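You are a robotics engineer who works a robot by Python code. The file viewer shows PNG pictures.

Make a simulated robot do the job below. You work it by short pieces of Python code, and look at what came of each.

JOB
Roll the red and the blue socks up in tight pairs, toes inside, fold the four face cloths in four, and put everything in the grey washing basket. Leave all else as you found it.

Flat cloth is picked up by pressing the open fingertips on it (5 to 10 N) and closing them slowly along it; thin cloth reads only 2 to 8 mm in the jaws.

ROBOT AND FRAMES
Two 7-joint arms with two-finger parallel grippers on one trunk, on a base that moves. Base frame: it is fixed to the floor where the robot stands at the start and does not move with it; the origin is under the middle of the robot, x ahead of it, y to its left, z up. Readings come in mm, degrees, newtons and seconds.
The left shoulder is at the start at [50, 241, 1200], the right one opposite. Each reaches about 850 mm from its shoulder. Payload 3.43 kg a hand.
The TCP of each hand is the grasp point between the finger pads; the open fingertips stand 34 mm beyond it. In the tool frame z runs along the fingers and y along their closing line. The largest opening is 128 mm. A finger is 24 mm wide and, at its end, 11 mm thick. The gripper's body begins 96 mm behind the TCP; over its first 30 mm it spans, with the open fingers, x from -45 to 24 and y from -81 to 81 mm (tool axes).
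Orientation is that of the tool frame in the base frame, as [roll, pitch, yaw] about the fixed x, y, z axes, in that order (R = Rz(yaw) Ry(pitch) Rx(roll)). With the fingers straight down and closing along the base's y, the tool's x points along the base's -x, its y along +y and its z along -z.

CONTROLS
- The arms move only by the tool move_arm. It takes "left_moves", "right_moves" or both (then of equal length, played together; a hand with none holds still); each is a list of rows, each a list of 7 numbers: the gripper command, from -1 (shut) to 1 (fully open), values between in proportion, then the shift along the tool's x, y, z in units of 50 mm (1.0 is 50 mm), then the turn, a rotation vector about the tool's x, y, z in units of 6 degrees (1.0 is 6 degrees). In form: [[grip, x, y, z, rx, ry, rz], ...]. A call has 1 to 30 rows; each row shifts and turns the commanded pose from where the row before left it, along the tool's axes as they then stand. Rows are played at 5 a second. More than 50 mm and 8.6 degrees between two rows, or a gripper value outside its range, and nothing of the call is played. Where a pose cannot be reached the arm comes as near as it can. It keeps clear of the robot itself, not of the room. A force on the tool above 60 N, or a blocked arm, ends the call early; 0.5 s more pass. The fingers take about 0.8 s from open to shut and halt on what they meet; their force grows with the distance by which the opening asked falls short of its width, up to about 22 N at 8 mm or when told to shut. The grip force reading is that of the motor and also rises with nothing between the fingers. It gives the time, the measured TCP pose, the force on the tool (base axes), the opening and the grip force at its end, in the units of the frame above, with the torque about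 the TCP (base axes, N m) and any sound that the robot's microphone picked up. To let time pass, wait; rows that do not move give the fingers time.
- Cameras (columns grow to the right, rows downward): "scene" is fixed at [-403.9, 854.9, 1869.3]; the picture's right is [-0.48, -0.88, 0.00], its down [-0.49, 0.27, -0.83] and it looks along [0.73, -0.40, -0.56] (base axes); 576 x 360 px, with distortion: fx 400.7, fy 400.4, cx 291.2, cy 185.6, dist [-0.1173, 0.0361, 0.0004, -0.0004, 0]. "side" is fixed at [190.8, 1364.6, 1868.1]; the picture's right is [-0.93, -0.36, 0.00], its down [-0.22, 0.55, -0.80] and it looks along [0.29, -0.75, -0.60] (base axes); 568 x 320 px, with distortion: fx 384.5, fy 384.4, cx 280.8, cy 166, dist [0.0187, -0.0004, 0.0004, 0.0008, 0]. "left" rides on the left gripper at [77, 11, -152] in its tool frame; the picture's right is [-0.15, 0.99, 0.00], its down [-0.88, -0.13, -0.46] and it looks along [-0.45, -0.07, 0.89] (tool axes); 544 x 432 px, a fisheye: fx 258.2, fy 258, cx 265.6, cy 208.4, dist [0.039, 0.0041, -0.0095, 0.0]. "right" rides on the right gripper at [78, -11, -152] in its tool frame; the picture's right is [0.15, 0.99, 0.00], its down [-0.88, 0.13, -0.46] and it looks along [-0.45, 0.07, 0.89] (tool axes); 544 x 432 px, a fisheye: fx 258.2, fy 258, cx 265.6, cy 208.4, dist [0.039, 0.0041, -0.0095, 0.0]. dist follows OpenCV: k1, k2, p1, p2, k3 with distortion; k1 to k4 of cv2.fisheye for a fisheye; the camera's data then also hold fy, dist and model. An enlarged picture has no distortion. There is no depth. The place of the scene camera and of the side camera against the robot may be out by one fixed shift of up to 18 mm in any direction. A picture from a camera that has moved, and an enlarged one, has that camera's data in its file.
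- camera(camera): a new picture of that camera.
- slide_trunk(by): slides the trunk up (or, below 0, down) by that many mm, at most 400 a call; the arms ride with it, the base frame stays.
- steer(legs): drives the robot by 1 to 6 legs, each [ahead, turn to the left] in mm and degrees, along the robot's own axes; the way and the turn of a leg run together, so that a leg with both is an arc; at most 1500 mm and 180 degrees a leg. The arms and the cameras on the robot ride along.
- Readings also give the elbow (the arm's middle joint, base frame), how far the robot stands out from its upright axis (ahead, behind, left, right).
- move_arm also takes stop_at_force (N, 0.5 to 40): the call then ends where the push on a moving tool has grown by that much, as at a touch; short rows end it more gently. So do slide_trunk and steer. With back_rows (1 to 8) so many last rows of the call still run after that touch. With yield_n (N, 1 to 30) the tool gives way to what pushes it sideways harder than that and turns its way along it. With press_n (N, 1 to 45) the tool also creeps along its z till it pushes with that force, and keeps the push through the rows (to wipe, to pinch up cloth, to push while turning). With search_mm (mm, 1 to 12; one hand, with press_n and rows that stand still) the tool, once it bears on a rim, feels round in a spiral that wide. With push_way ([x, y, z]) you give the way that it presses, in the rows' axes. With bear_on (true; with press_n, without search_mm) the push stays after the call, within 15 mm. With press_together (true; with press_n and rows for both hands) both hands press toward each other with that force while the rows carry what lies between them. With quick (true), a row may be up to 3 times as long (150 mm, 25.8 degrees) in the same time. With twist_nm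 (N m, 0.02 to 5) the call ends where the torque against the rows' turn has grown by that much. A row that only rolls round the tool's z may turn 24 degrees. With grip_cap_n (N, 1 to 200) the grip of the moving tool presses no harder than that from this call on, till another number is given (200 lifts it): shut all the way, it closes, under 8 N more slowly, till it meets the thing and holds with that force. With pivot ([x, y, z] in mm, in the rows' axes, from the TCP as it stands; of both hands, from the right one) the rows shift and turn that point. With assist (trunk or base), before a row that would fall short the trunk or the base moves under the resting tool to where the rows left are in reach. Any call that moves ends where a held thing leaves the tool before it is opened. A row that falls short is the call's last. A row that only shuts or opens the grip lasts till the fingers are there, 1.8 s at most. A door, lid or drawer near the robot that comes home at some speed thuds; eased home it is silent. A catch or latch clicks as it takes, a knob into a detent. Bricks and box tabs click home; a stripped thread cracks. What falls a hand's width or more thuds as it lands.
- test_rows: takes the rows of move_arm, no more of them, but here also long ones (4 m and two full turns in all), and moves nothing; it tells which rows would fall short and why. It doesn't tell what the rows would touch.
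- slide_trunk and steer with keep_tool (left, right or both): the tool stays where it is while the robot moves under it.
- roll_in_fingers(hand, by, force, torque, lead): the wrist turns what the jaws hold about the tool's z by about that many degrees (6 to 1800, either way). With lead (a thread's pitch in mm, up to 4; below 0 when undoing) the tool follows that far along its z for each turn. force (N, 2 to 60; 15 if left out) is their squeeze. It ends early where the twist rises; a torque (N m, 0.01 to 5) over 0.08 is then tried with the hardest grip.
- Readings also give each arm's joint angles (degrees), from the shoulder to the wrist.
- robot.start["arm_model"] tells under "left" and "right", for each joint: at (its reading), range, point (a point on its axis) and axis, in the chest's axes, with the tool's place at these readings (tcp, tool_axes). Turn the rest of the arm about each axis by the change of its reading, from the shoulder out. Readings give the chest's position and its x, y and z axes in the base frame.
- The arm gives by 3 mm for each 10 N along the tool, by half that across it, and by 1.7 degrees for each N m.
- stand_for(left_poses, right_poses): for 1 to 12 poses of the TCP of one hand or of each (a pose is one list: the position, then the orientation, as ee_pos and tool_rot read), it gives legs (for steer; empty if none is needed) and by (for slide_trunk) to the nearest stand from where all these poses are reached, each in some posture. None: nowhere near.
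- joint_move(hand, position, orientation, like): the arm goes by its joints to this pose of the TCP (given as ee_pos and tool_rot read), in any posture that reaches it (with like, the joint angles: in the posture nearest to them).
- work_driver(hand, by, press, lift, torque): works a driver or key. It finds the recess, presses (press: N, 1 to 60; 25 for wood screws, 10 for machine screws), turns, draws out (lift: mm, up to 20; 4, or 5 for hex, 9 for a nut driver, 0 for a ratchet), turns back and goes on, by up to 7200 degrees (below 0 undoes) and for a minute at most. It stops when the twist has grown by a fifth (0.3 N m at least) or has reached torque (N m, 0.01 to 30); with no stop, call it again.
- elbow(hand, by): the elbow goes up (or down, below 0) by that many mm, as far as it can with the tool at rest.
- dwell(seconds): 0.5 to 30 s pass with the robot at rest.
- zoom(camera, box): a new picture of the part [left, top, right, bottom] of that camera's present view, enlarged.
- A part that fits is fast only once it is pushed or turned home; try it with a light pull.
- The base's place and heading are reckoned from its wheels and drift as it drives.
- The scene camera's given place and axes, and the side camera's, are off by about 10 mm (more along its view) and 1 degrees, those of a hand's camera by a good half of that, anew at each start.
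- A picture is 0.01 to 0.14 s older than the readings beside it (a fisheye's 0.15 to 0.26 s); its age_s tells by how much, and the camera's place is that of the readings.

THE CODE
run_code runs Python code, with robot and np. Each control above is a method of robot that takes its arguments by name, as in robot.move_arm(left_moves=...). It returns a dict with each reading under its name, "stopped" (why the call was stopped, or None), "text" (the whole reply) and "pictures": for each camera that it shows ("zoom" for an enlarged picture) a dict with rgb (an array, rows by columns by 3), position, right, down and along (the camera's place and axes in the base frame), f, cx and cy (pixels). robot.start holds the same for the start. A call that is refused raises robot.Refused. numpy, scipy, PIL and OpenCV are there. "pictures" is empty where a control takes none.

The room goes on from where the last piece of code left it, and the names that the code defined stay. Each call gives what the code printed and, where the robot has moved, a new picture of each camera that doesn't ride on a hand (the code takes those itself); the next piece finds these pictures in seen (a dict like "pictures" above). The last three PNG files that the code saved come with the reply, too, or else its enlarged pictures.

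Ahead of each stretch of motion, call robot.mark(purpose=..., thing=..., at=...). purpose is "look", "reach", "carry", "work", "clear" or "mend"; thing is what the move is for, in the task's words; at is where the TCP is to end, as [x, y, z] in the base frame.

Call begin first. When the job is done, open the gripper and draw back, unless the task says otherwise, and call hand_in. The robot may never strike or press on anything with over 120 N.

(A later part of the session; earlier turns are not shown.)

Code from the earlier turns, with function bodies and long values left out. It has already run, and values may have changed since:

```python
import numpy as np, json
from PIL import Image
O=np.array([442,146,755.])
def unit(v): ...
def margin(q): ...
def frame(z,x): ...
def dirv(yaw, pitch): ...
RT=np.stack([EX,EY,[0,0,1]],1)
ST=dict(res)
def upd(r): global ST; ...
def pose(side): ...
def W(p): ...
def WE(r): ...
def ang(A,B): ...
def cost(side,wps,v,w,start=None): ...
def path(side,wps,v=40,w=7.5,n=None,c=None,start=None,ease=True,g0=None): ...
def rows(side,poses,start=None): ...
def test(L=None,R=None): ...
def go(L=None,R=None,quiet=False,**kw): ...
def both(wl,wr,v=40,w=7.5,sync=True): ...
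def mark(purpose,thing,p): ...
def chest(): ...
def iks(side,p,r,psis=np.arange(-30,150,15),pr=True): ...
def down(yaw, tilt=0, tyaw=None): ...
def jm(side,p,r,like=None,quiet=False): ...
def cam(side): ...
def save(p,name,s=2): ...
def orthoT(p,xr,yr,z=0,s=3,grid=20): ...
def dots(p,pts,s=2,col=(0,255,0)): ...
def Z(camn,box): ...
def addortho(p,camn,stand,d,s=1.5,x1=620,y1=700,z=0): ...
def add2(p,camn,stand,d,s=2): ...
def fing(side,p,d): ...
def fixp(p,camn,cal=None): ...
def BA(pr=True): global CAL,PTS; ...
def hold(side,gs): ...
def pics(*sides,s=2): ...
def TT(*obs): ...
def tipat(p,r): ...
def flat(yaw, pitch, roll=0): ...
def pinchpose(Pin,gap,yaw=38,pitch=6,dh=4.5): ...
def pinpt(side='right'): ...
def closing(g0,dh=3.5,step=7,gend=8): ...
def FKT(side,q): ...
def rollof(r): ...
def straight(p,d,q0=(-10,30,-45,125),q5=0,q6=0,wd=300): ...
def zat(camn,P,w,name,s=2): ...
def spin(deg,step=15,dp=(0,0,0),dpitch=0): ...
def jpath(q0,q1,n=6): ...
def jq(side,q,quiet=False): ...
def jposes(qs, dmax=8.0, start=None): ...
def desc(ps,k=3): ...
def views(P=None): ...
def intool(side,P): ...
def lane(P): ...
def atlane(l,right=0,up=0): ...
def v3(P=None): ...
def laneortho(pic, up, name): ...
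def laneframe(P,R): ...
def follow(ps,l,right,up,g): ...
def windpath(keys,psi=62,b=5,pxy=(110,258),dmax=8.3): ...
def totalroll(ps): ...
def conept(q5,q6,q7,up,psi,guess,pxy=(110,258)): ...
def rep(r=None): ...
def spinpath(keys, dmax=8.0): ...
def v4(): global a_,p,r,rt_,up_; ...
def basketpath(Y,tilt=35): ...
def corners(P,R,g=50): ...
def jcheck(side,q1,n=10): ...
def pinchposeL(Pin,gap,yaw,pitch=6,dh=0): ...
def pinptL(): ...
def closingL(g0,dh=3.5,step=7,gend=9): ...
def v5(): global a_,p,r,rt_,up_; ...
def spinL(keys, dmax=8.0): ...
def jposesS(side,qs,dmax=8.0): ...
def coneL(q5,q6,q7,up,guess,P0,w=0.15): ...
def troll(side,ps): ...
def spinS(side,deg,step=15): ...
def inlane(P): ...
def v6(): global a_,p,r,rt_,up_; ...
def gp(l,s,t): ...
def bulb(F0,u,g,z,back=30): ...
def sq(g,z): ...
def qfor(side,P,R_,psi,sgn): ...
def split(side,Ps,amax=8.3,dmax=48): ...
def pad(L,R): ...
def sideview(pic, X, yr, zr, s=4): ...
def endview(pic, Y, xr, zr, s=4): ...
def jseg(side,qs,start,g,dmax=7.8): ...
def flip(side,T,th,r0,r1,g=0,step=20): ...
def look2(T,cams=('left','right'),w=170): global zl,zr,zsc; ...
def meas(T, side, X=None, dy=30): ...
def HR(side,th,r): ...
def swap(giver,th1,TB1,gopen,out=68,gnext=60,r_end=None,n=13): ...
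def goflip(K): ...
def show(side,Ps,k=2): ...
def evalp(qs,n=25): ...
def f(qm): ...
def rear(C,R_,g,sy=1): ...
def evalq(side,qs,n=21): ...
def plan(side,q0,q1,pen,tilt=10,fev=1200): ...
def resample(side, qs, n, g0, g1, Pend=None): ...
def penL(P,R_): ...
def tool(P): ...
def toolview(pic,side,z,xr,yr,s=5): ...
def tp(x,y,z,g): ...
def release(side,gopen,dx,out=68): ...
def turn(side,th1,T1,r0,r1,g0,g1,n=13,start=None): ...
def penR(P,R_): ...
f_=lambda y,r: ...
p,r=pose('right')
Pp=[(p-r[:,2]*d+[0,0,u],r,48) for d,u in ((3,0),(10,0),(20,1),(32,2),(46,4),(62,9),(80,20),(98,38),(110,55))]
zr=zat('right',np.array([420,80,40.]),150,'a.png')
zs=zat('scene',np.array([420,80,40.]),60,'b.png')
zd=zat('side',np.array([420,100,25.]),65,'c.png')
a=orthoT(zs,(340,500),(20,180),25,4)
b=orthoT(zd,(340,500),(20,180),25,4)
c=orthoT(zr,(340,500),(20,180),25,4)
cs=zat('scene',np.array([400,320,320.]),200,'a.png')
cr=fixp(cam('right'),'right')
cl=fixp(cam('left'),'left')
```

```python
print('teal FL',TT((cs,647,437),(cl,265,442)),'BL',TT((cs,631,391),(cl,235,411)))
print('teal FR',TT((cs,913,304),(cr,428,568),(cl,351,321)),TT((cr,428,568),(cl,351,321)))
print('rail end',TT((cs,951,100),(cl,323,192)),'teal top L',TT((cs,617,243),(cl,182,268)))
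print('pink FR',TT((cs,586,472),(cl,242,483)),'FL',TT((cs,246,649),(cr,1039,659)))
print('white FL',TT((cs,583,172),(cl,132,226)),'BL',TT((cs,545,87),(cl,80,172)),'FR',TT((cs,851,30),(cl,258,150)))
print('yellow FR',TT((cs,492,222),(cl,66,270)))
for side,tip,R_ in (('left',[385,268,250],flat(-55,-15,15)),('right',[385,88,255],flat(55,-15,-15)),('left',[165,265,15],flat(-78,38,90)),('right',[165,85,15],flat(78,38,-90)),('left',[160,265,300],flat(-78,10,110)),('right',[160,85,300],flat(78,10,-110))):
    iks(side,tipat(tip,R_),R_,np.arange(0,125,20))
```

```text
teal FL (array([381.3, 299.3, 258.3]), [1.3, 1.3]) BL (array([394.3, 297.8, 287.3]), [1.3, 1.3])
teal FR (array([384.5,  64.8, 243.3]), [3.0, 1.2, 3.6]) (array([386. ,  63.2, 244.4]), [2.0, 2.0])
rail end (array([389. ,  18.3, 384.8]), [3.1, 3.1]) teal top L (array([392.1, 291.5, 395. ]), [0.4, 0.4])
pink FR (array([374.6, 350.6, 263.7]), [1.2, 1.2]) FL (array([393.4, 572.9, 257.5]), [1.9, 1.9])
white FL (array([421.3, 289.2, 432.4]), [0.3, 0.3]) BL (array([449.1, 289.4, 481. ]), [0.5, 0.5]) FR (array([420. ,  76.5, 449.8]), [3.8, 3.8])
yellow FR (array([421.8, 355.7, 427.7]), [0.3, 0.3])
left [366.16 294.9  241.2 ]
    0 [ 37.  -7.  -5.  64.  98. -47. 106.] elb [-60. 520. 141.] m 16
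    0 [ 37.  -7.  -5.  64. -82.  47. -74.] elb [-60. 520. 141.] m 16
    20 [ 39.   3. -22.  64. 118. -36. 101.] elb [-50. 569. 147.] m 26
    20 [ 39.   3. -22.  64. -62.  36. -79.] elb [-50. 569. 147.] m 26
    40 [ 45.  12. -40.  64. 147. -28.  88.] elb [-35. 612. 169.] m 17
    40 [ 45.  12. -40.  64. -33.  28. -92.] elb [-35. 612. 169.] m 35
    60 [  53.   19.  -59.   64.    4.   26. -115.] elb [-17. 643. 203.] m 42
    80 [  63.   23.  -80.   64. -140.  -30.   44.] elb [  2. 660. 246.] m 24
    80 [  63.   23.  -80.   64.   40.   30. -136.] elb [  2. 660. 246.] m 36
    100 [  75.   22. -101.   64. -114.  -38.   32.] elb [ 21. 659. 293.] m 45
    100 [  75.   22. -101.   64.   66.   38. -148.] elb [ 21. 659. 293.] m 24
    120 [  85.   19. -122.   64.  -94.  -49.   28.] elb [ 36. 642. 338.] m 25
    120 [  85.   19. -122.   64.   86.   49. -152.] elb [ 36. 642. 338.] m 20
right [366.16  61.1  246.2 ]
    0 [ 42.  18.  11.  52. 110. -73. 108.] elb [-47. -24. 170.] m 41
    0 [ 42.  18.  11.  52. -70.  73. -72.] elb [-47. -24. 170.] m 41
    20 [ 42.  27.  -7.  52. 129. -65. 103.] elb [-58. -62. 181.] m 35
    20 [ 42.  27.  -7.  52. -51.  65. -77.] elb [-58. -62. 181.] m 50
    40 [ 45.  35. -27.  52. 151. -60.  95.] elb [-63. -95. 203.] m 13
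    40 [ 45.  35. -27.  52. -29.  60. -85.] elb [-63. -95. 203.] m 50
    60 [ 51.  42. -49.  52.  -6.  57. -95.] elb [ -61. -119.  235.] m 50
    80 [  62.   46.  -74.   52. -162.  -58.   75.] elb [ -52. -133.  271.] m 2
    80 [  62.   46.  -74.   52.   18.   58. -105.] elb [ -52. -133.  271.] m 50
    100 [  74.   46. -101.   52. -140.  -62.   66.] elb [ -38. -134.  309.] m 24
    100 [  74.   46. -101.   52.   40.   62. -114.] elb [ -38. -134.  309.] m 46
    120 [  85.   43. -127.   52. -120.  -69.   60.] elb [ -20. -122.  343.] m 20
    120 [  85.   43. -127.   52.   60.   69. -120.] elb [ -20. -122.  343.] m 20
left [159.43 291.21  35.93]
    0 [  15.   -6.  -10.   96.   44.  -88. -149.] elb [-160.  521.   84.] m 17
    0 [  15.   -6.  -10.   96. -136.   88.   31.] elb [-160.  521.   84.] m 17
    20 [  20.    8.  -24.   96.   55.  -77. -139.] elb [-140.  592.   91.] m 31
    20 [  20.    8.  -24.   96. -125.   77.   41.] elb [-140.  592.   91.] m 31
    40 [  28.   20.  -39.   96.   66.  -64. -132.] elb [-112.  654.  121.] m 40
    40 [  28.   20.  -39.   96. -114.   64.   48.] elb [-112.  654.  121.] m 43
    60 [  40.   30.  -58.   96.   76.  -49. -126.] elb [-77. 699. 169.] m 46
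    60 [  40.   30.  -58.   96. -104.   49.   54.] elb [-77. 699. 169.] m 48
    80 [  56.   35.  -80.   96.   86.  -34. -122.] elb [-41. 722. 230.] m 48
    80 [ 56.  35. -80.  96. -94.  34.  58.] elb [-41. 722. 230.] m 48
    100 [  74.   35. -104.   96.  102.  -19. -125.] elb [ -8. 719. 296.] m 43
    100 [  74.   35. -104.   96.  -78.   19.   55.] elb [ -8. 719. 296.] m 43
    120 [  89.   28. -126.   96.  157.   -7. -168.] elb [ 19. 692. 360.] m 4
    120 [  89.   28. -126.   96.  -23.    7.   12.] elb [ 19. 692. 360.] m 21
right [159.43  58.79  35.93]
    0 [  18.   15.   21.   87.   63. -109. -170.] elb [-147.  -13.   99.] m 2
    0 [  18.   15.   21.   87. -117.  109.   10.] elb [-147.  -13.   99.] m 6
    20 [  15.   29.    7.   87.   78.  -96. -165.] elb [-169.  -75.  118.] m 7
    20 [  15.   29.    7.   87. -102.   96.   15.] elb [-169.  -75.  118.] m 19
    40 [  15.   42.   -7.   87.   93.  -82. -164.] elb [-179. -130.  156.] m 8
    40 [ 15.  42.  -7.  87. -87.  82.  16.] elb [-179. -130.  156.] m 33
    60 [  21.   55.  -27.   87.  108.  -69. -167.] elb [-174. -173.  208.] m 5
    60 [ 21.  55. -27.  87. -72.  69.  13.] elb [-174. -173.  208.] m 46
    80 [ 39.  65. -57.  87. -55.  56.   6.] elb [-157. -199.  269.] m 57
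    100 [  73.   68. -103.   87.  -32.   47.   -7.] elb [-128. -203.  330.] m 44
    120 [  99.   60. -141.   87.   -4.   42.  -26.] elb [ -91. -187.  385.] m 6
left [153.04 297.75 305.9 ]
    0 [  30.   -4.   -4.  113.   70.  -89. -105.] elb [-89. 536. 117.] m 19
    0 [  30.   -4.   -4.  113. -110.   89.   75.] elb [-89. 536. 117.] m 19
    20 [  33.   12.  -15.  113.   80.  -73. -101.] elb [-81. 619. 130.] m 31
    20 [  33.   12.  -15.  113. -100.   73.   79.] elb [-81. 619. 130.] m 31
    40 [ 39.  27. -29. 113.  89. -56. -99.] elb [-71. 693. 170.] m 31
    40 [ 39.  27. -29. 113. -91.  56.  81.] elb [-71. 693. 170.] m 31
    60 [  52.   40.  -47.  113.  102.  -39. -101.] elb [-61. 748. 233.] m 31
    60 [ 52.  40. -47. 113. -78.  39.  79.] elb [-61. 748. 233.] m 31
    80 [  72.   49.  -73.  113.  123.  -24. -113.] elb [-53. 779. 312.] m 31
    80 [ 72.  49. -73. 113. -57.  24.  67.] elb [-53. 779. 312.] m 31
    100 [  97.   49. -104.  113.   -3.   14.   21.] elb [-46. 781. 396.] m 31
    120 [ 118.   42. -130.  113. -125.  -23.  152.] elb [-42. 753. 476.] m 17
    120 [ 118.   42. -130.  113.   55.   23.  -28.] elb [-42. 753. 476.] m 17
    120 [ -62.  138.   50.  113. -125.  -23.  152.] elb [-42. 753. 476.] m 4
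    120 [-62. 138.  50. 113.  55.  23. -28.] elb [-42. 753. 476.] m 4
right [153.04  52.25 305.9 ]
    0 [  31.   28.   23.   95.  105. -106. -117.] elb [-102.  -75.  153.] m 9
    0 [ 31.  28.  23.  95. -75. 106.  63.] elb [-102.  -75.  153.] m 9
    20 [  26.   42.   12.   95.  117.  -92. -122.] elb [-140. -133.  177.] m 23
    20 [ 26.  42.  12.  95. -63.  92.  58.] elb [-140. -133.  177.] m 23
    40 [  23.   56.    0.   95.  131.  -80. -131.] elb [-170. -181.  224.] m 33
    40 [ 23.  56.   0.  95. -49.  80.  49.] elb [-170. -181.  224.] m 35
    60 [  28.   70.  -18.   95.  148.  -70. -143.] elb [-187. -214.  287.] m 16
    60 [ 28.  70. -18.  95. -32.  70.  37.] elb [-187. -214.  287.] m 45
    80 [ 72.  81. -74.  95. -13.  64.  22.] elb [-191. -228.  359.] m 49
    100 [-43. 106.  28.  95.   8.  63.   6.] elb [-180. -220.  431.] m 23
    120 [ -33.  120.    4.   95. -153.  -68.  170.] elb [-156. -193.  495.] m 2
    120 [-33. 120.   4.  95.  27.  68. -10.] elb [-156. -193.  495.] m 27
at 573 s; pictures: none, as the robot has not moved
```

```python
def GP(side,yaw=55,pitch=-20,roll=15):
    s=-1 if side=='left' else 1; return flat(s*yaw,pitch,-s*roll)
def gtip(side,c,dx=6,inw=30,up=19): return np.array(c,float)+[dx,(-inw if side=='left' else inw),up]
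cL=[381,299,258]; cR=[385,64,244]
RL,RR=GP('left'),GP('right')
PL=tipat(gtip('left',cL)-62*RL[:,2],RL); PR=tipat(gtip('right',cR)-62*RR[:,2],RR)
def penA(P,R_):
    c=corners(P,R_,44); return np.max(np.minimum(np.clip(c[:,0]-368,0,None),np.clip(c[:,2]-232,0,None)))+max(90-c[:,2].min(),0)
qR0=np.array(ST['right_joint angles']); qL0=np.array(ST['left_joint angles'])
qR1=qfor('right',PR,RR,65,1); qL1=qfor('left',PL,RL,50,1)
qRm=plan('right',qR0,qR1,penA,tilt=0); print(qR0.round(),qRm.round(),qR1.round()); print(qL0.round(),qL1.round())
n=int(np.ceil(resample('right',[qR0,qRm,qR1],None,0,0)))+1
A=resample('right',[qR0,qRm,qR1],n,48,44,(PR,RR)); B=path('left',[(PL,RL,44)],n=n)
show('right',A); print(); show('left',B,4); test(L=B,R=A)
```

```text
[  92.   50. -104.  114.   29.  -66.   81.] [ 62.  58. -78.  83.   1.   5. -17.] [  48.   45.  -52.   48.    5.   66. -101.]
[ 55.  48. -36.  92. -44.  69. -59.] [  42.   23.  -46.   72.   -7.   30. -110.]
[328.  91. 156.] z [ 0.83 -0.04 -0.56] x [-0.56 -0.15 -0.82] minZ 141.0 maxX 337.0 maxY 176.0
[353.  90. 157.] z [ 0.87  0.05 -0.49] x [-0.44 -0.37 -0.82] minZ 137.0 maxX 366.0 maxY 162.0
[372.  88. 159.] z [ 0.89  0.13 -0.43] x [-0.29 -0.56 -0.77] minZ 133.0 maxX 388.0 maxY 146.0
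[386.  86. 161.] z [ 0.9   0.2  -0.38] x [-0.12 -0.72 -0.68] minZ 130.0 maxX 402.0 maxY 126.0
[395.  83. 161.] z [ 0.9   0.27 -0.33] x [ 0.06 -0.84 -0.54] minZ 127.0 maxX 411.0 maxY 110.0
[401.  80. 161.] z [ 0.89  0.35 -0.29] x [ 0.23 -0.9  -0.37] minZ 123.0 maxX 418.0 maxY 100.0
[404.  75. 161.] z [ 0.87  0.42 -0.25] x [ 0.39 -0.9  -0.17] minZ 118.0 maxX 420.0 maxY 88.0
[405.  68. 165.] z [ 0.84  0.5  -0.21] x [ 0.52 -0.86  0.04] minZ 117.0 maxX 417.0 maxY 83.0
[403.  62. 173.] z [ 0.81  0.57 -0.14] x [ 0.59 -0.77  0.25] minZ 114.0 maxX 411.0 maxY 81.0
[398.  59. 184.] z [ 0.76  0.64 -0.07] x [ 0.6  -0.66  0.46] minZ 116.0 maxX 414.0 maxY 81.0
[391.  58. 197.] z [0.71 0.7  0.02] x [ 0.53 -0.55  0.64] minZ 121.0 maxX 414.0 maxY 81.0
[381.  56. 212.] z [0.65 0.75 0.13] x [ 0.39 -0.47  0.79] minZ 125.0 maxX 409.0 maxY 79.0
[368.  52. 230.] z [0.59 0.77 0.25] x [ 0.19 -0.43  0.88] minZ 131.0 maxX 399.0 maxY 74.0
[358.  46. 242.] z [0.54 0.77 0.34] x [ 0.02 -0.42  0.91] minZ 136.0 maxX 388.0 maxY 69.0

[182. 402. 342.] z [ 0.02 -0.99 -0.14] x [ 0.   -0.14  0.99] minZ 315.0 maxX 255.0 maxY 598.0
[209. 387. 329.] z [ 0.1  -0.99 -0.05] x [ 0.03 -0.05  1.  ] minZ 290.0 maxX 271.0 maxY 593.0
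[236. 373. 316.] z [ 0.19 -0.98  0.03] x [0.04 0.04 1.  ] minZ 265.0 maxX 286.0 maxY 588.0
[263. 359. 302.] z [ 0.27 -0.96  0.11] x [0.05 0.13 0.99] minZ 237.0 maxX 301.0 maxY 581.0
[290. 346. 289.] z [ 0.35 -0.92  0.19] x [0.05 0.22 0.97] minZ 211.0 maxX 324.0 maxY 570.0
[317. 334. 275.] z [ 0.43 -0.86  0.26] x [0.04 0.31 0.95] minZ 186.0 maxX 350.0 maxY 557.0
[344. 321. 261.] z [ 0.51 -0.8   0.32] x [0.03 0.39 0.92] minZ 161.0 maxX 375.0 maxY 542.0
test 27 rows: every row is in reach
at 573 s; pictures: scene, side
```

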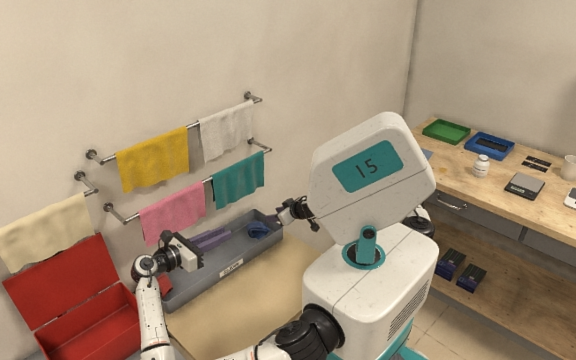

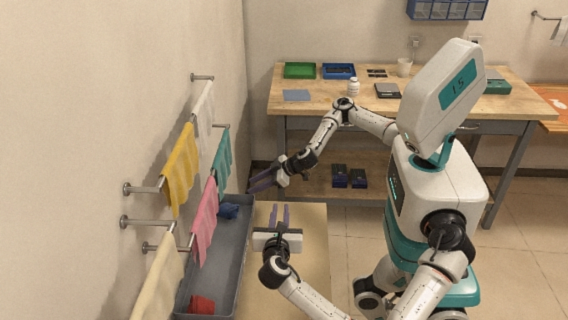

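```python
def straight(side,Ps,bulge=(0,0,0)):
    p0,r0=pose(side); t0=p0+34*r0[:,2]; t1=Ps[-1][0]+34*Ps[-1][1][:,2]; n=len(Ps); w=np.ones(n); w[0]=w[-1]=.5; u=np.cumsum(w)/w.sum()
    return [(tipat(t0+(t1-t0)*x+np.array(bulge)*np.sin(np.pi*x),R_),R_,g) for x,(P,R_,g) in zip(u,Ps)]
A2=straight('right',A,(12,0,-12))
t=test(L=B,R=A2)
if 'every row' in t:
    mark('reach','teal face cloth',PR); go(L=B,R=A2)
    zl=zat('left',np.array(cL)+[0,-15,15],150,'a.png'); zr=zat('right',np.array(cR)+[0,15,15],150,'b.png'); zs=zat('scene',np.array([385,180,280.]),130,'c.png')
```

```text
test 27 rows: every row is in reach
L p [334.5 342.5 243.9] z [ 0.54 -0.77  0.34] x [0.03 0.42 0.91] F [-6.3  2.7  2.6] gap 41.8 gf 0.1 q [ 34.  13. -26.  72. -43.  36. -88.]
R p [338.1  21.  230.6] z [0.54 0.77 0.34] x [ 0.02 -0.42  0.91] F [ 4.5 -3.4 -5.3] gap 45.2 gf 0.2 q [ 38.  28.  -1.  49. -46.  73. -82.]
t 578.7 stopped None chestz 1130.9 {}
at 579 s; pictures: scene, side, a.png, b.png, c.png
```

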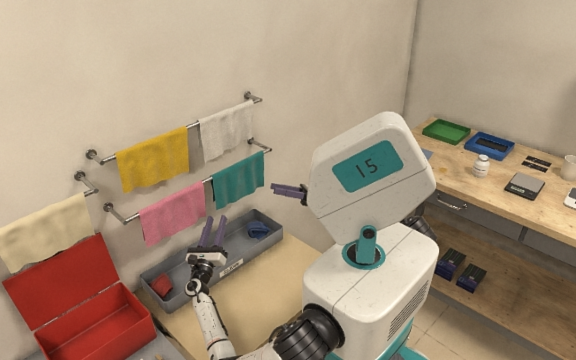

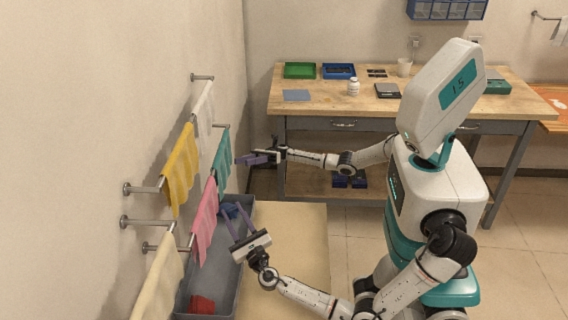

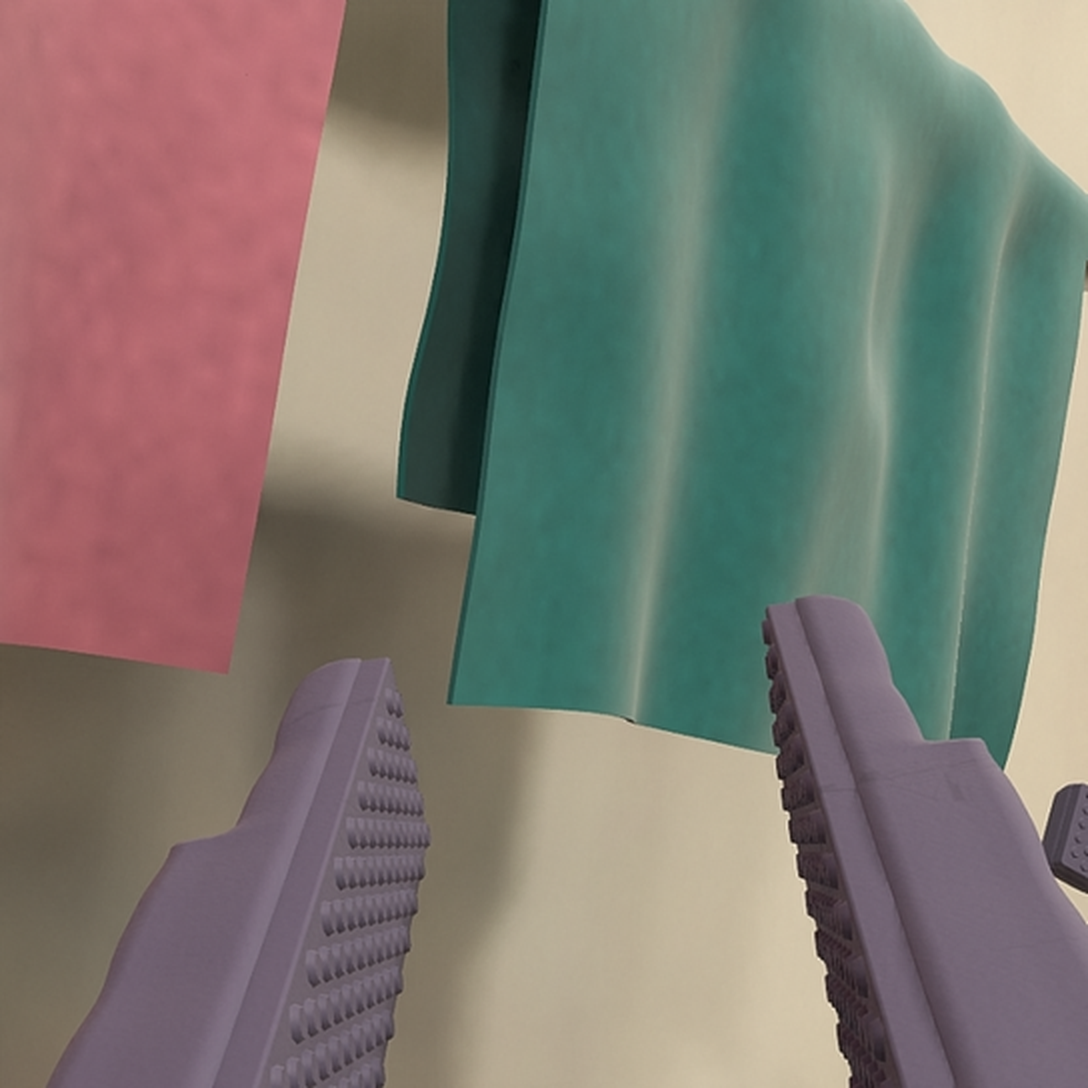

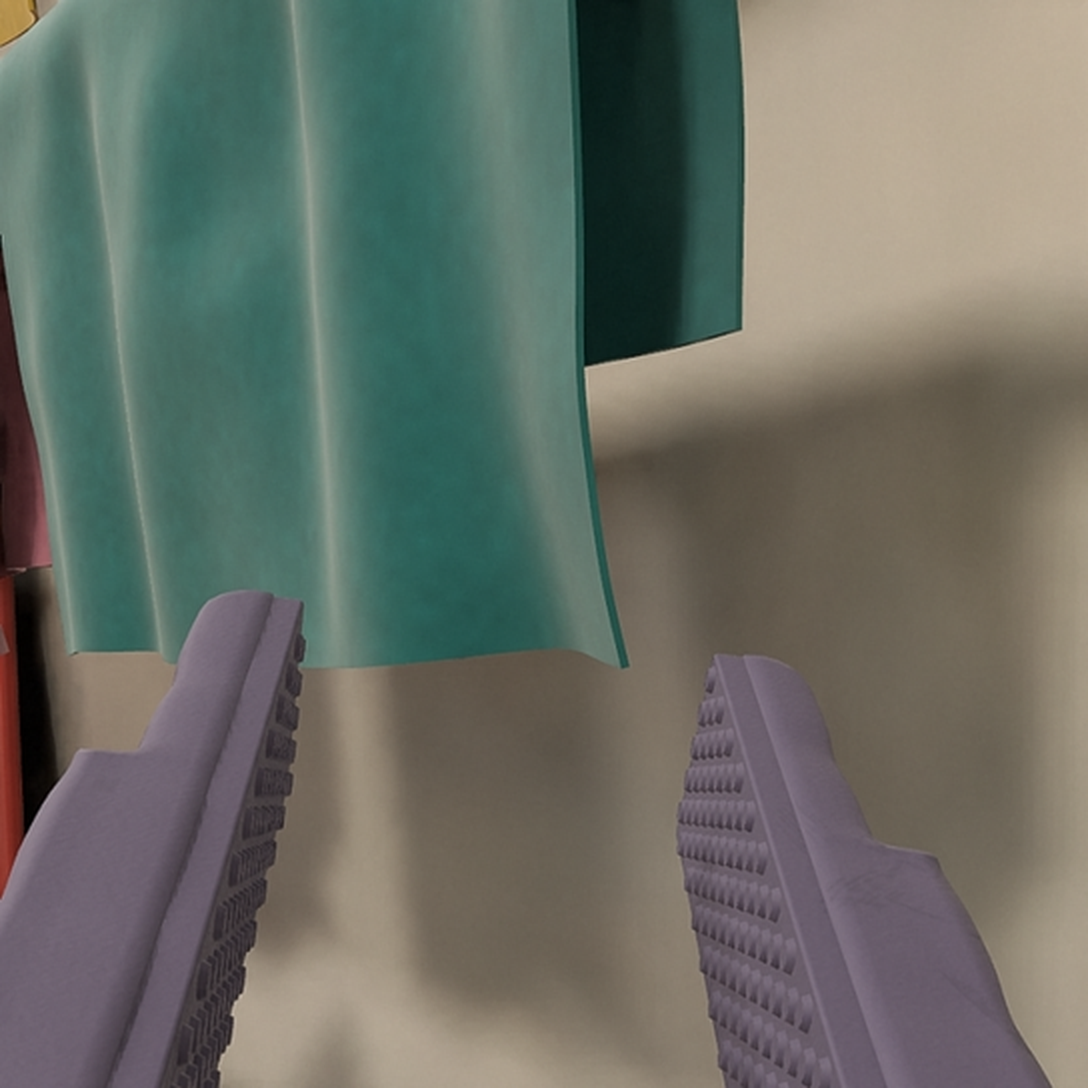

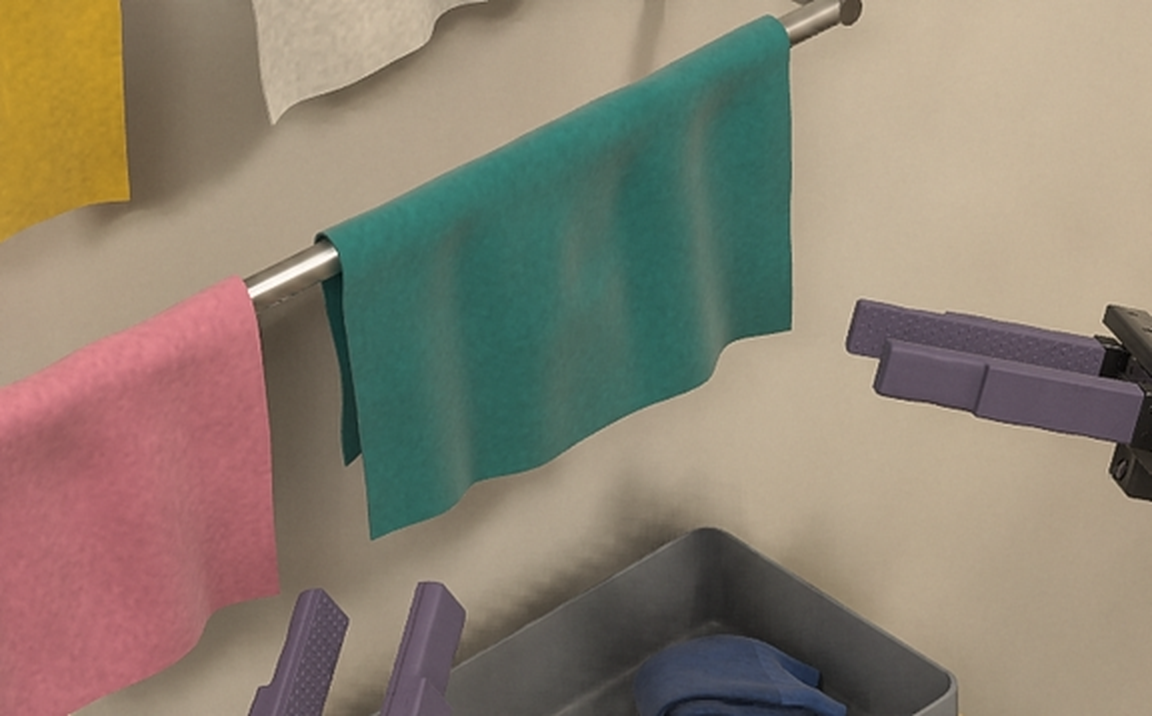

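```python
def intool(side,P):
    p,r=pose(side); return (r.T@(np.array(P,float)-p-34*r[:,2])).round(1)
def onray(pic,u,v,P):
    # point on the hand camera's ray that is nearest to P (table frame)
    o=np.array(pic['position'],float); f=pic['f']; uu,vv=(u+.5)/2-.5,(v+.5)/2-.5
    d=unit(np.array(pic['right'])*(uu-pic['cx'])/f+np.array(pic['down'])*(vv-pic['cy'])/f+np.array(pic['along'])); Pw=np.array(W(P))
    return (RT.T@(o+d*((Pw-o)@d)-O)).round(1)
a=TT((zl,449,704),(zr,72,653)); b=TT((zl,449,704),(zs,372,540),(zr,72,653)); print(a,b,TT((zl,449,704),(zs,372,540)))
c=TT((zr,626,667),(zs,791,329)); print(c, TT((zr,626,667),(cl,351,321),(cr,428,568)))
cL=onray(zl,449,704,b[0]); cR=onray(zr,626,667,[385,64,244]); print(cL,intool('left',cL),cR,intool('right',cR))
print('pink FR',TT((zl,229,673),(zs,279,593),(cl,242,483)))
```

```text
(array([390.7, 292.1, 255.3]), [1.0, 1.0]) (array([389. , 294.9, 253.8]), [0.7, 4.0, 3.6]) (array([384.4, 298.7, 254. ]), [1.3, 1.3])
(array([385.4,  65.2, 243.1]), [3.6, 3.6]) (array([386.2,  63.3, 245. ]), [1.2, 1.5, 2.5])
[388.8 294.7 254.4] [ -9.2 -20.3  35.6] [386.3  63.1 246.2] [-2.5 16.6 29.6]
pink FR (array([381.6, 344.8, 256.9]), [0.7, 1.8, 2.4])
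at 579 s; pictures: none, as the robot has not moved
```

```python
def enter(side,c,over=30,xc=-6,marg=9,g=44):
    p,r=pose(side); t=intool(side,c); s=-1 if side=='left' else 1
    d=np.array([t[0]-xc,t[1]-s*(g/2-marg),t[2]+over])
    P1=p+r@np.array([d[0],d[1],max(t[2]-12,5)]); P2=p+r@d
    return [(P1,r,g),(P2,r,g)]
Lp,Rp=both(enter('left',cL),enter('right',cR),v=18)
cl_=lambda Ps,s:[(Ps[-1][0]+Ps[-1][1][:,1]*s*k,Ps[-1][1],g) for k,g in ((0,24),(0,0),(0,0),(0,0))]
Lp+=cl_(Lp,-1); Rp+=cl_(Rp,1)
t=test(L=Lp,R=Rp)
if 'every row' in t:
    mark('reach','teal face cloth',Rp[-1][0]); go(L=Lp,R=Rp)
    zl=zat('left',np.array(cL)+[0,-15,15],150,'a.png'); zr=zat('right',np.array(cR)+[0,15,15],150,'b.png'); zs=zat('scene',np.array([385,180,280.]),130,'c.png')
```

```text
test 9 rows: every row is in reach
L p [376.2 293.9 262. ] z [ 0.54 -0.77  0.34] x [0.03 0.42 0.91] F [-6.2  2.9  2.5] gap 2.0 gf 22.5 q [ 44.   4. -27.  58. -44.  36. -91.]
R p [373.8  63.2 252.8] z [0.54 0.77 0.34] x [ 0.02 -0.41  0.91] F [ 5.  -2.5 -3.9] gap 2.0 gf 22.0 q [ 44.  24.  -5.  46. -49.  69. -82.]
t 581.8 stopped None chestz 1130.9 {}
at 582 s; pictures: scene, side, a.png, b.png, c.png
```

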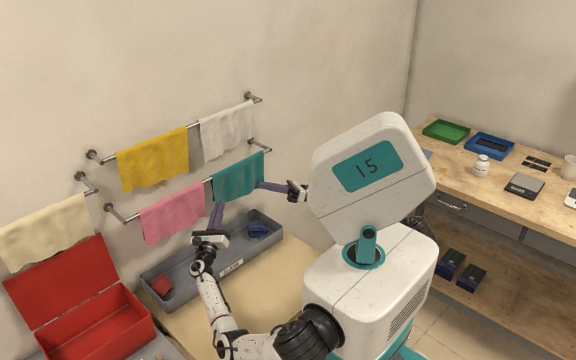

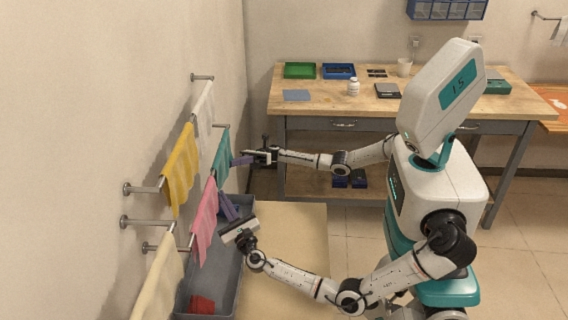

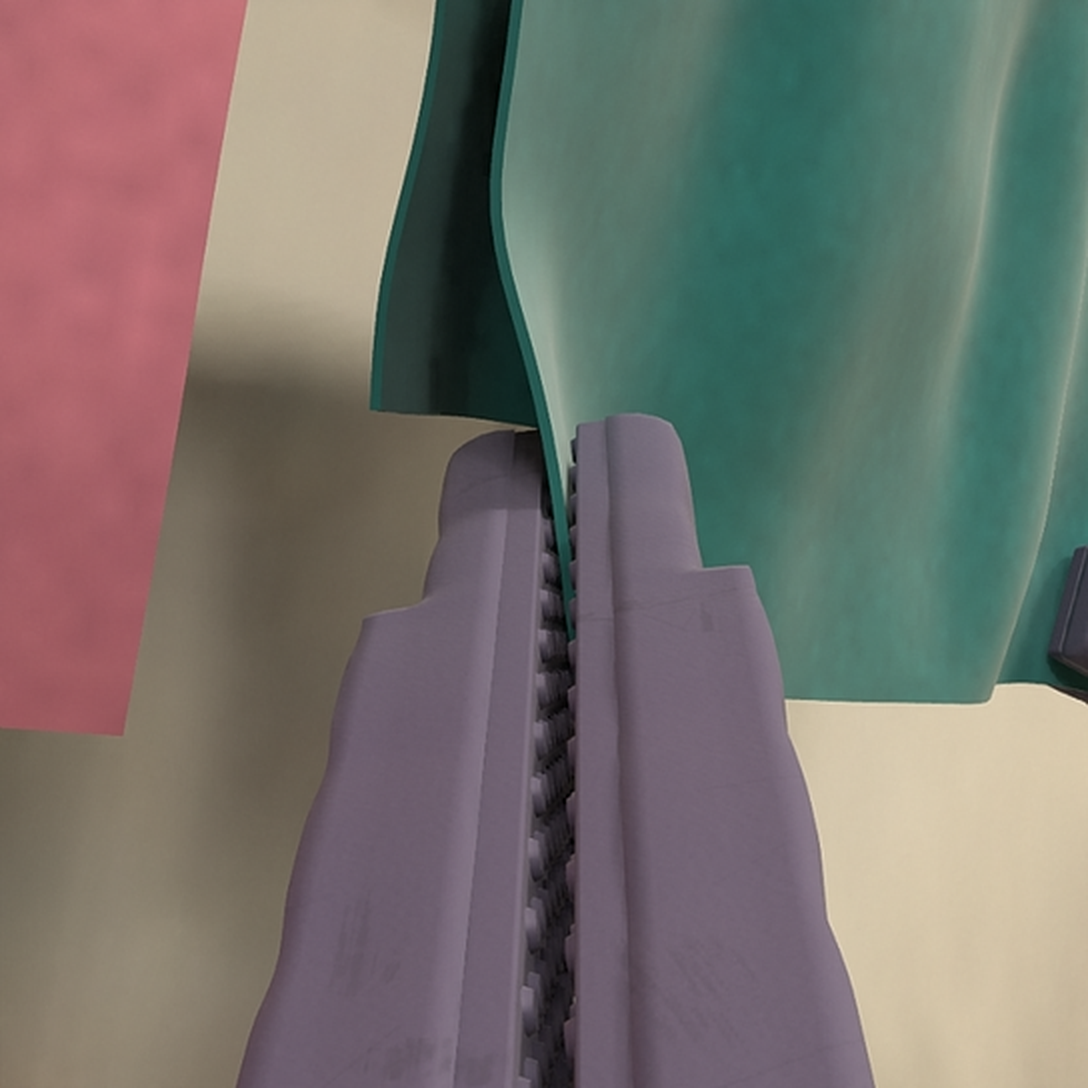

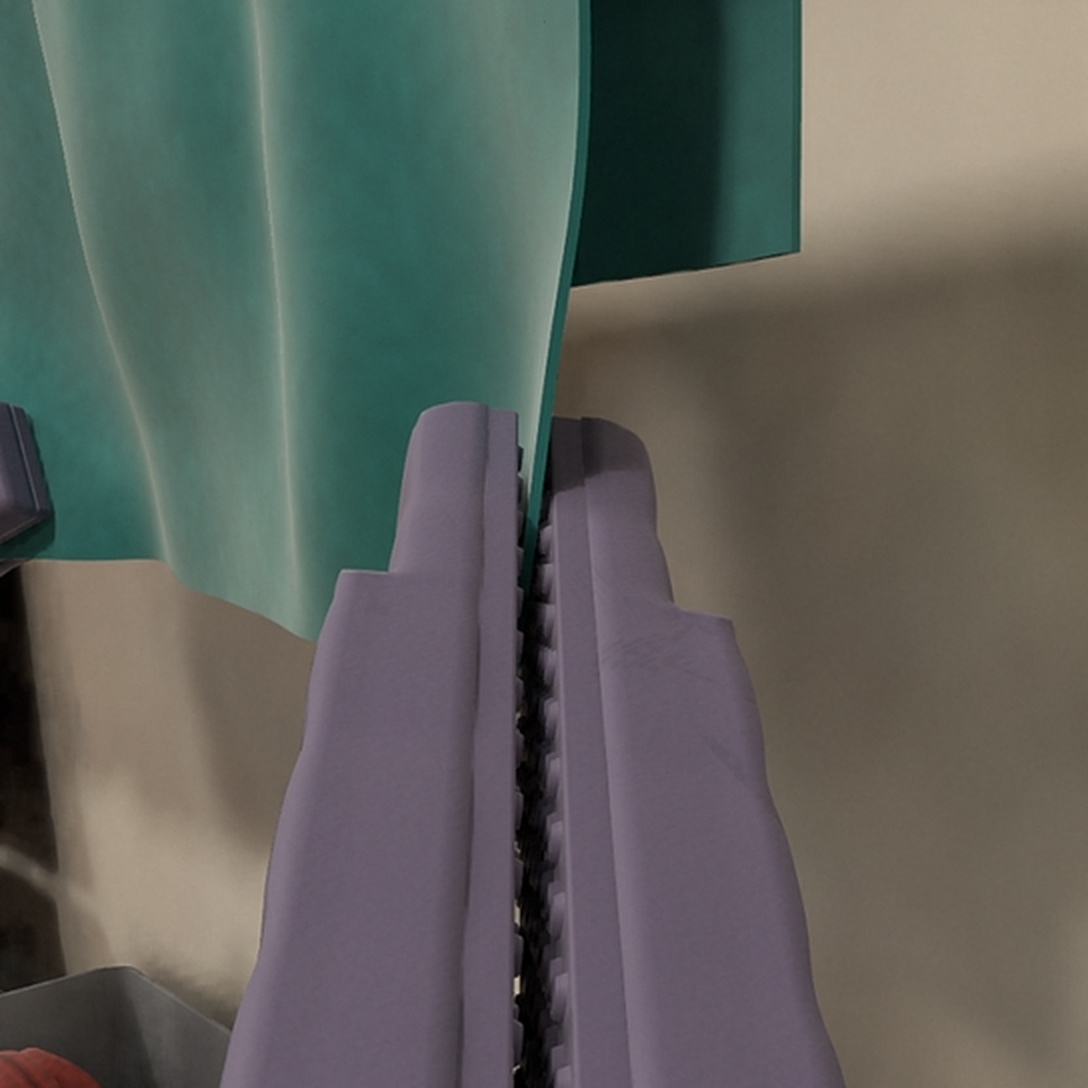

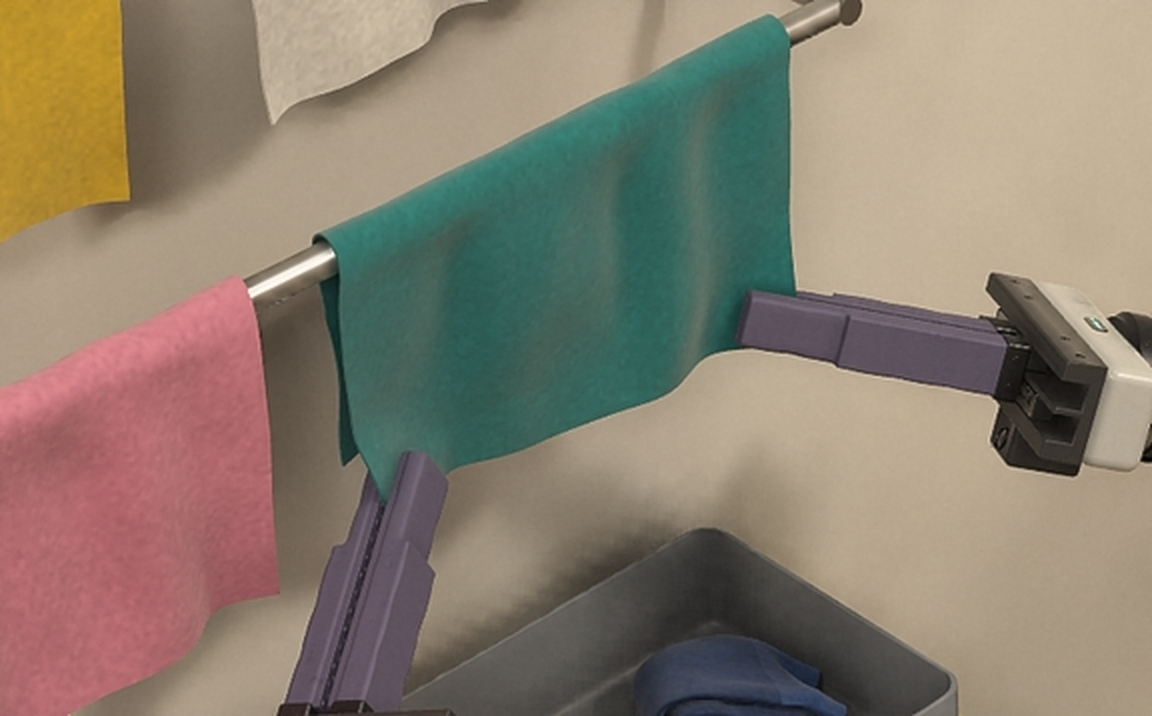

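```python
def pair(X,Yc,Zt,d,yaw,pitch,roll,g=0,dX=0,dZ=0):
    RL,RR=GP('left',yaw,pitch,roll),GP('right',yaw,pitch,roll)
    return (tipat([X+dX/2,Yc+d/2,Zt+dZ/2],RL),RL,g),(tipat([X-dX/2,Yc-d/2,Zt-dZ/2],RR),RR,g)
def two(ws,v=25,w=7.0): return both([a for a,b in ws],[b for a,b in ws],v=v,w=w)
ws=[pair(350,178.5,271,179,58,-14,26,dZ=6),pair(280,180,288,180,65,3,65,dZ=2),pair(215,186,318,181,70,18,100),pair(165,200,335,182,72,26,120)]
Lp,Rp=two(ws,v=22)
for P,R_,g in Lp[::2]:
    c=corners(P,R_,4); print((P+34*R_[:,2]).round(),c[4:,0].max().round(),c[4:,2].min().round())
t=test(L=Lp,R=Rp)
if 'every row' in t:
    mark('carry','teal face cloth',Rp[-1][0]); go(L=Lp,R=Rp)
    zs=zat('scene',np.array([165,200,220.]),190,'a.png'); zd=zat('side',np.array([165,200,220.]),170,'b.png'); cr=fixp(cam('right'),'right'); save(cr,'c.png')
```

```text
[382. 268. 274.] 378.0 169.0
[344. 268. 274.] 344.0 177.0
[320. 269. 277.] 318.0 188.0
[301. 269. 282.] 307.0 203.0
[279. 270. 289.] 303.0 219.0
[258. 272. 298.] 284.0 241.0
[234. 274. 310.] 268.0 269.0
[207. 278. 321.] 252.0 290.0
[174. 288. 332.] 221.0 316.0
test 18 rows: every row is in reach
L p [155.  320.4 349.2] z [ 0.27 -0.85 -0.44] x [ 0.76  0.47 -0.45] F [-3.4  1.2  1.1] gap 2.0 gf 22.1 q [ 135.   42. -130.  115.   -5.   16.   56.]
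R p [155.3  79.8 350. ] z [ 0.28  0.85 -0.44] x [ 0.76 -0.48 -0.45] F [ 5.2 -2.6 -3.5] gap 2.0 gf 22.0 q [ 54.  74. -32. 104. -49.  68.  74.]
t 586.1 stopped None chestz 1131.3 {}
at 587 s; pictures: scene, side, a.png, b.png, c.png
```

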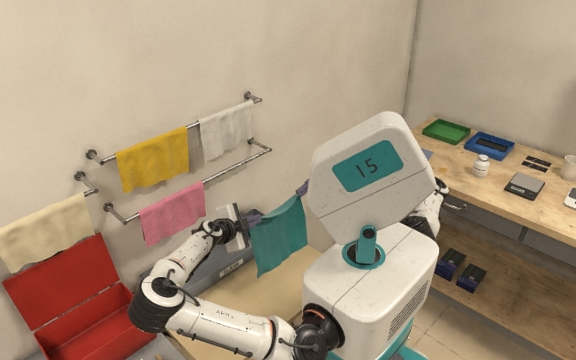

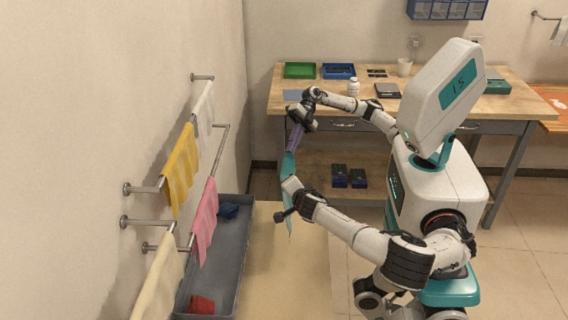

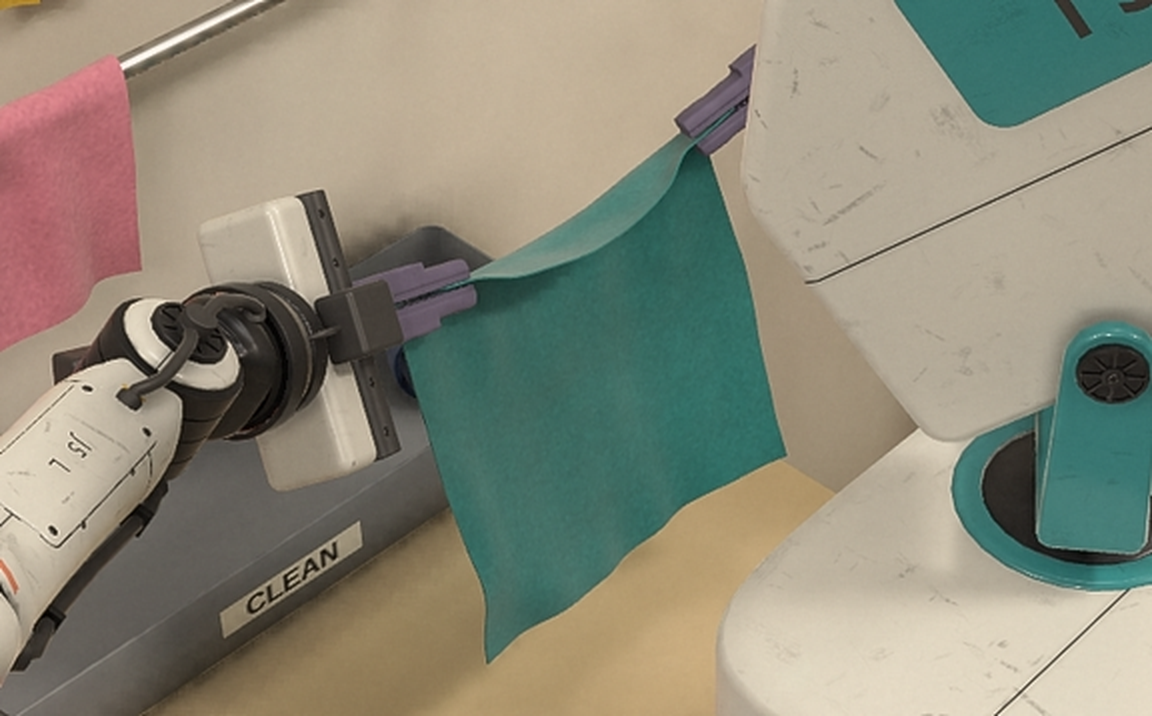

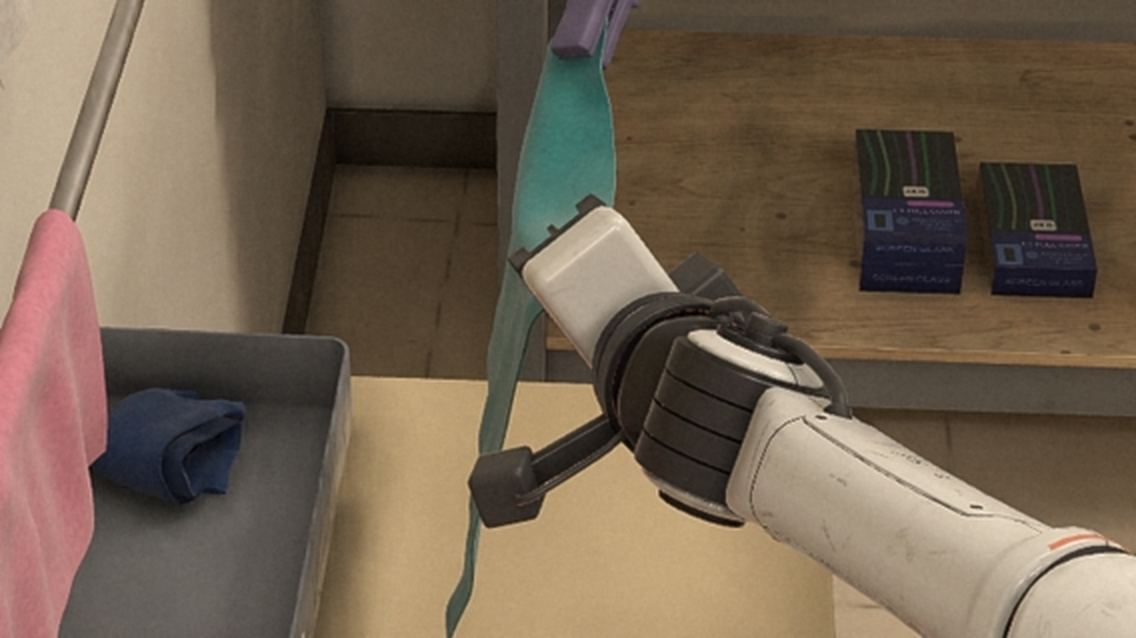

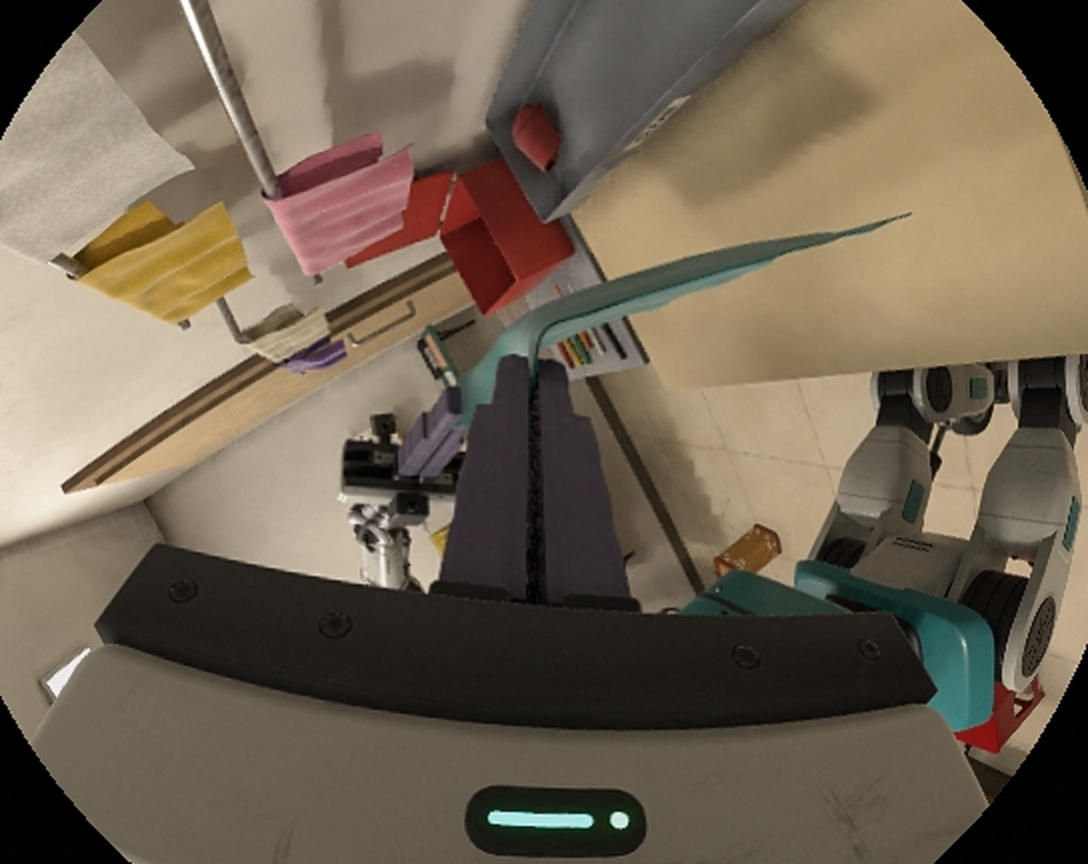

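```python
cl=fixp(cam('left'),'left'); save(cl,'b.png')
print('BR',TT((zs,787,455),(cr,912,213)))
a=sideview(zs,178,(40,360),(80,380),3); Image.fromarray(a).save('d.png')
```

```text
BR (array([132.1,  76.9,  88.2]), [16.8, 16.8])
at 589 s; pictures: b.png, d.png
```

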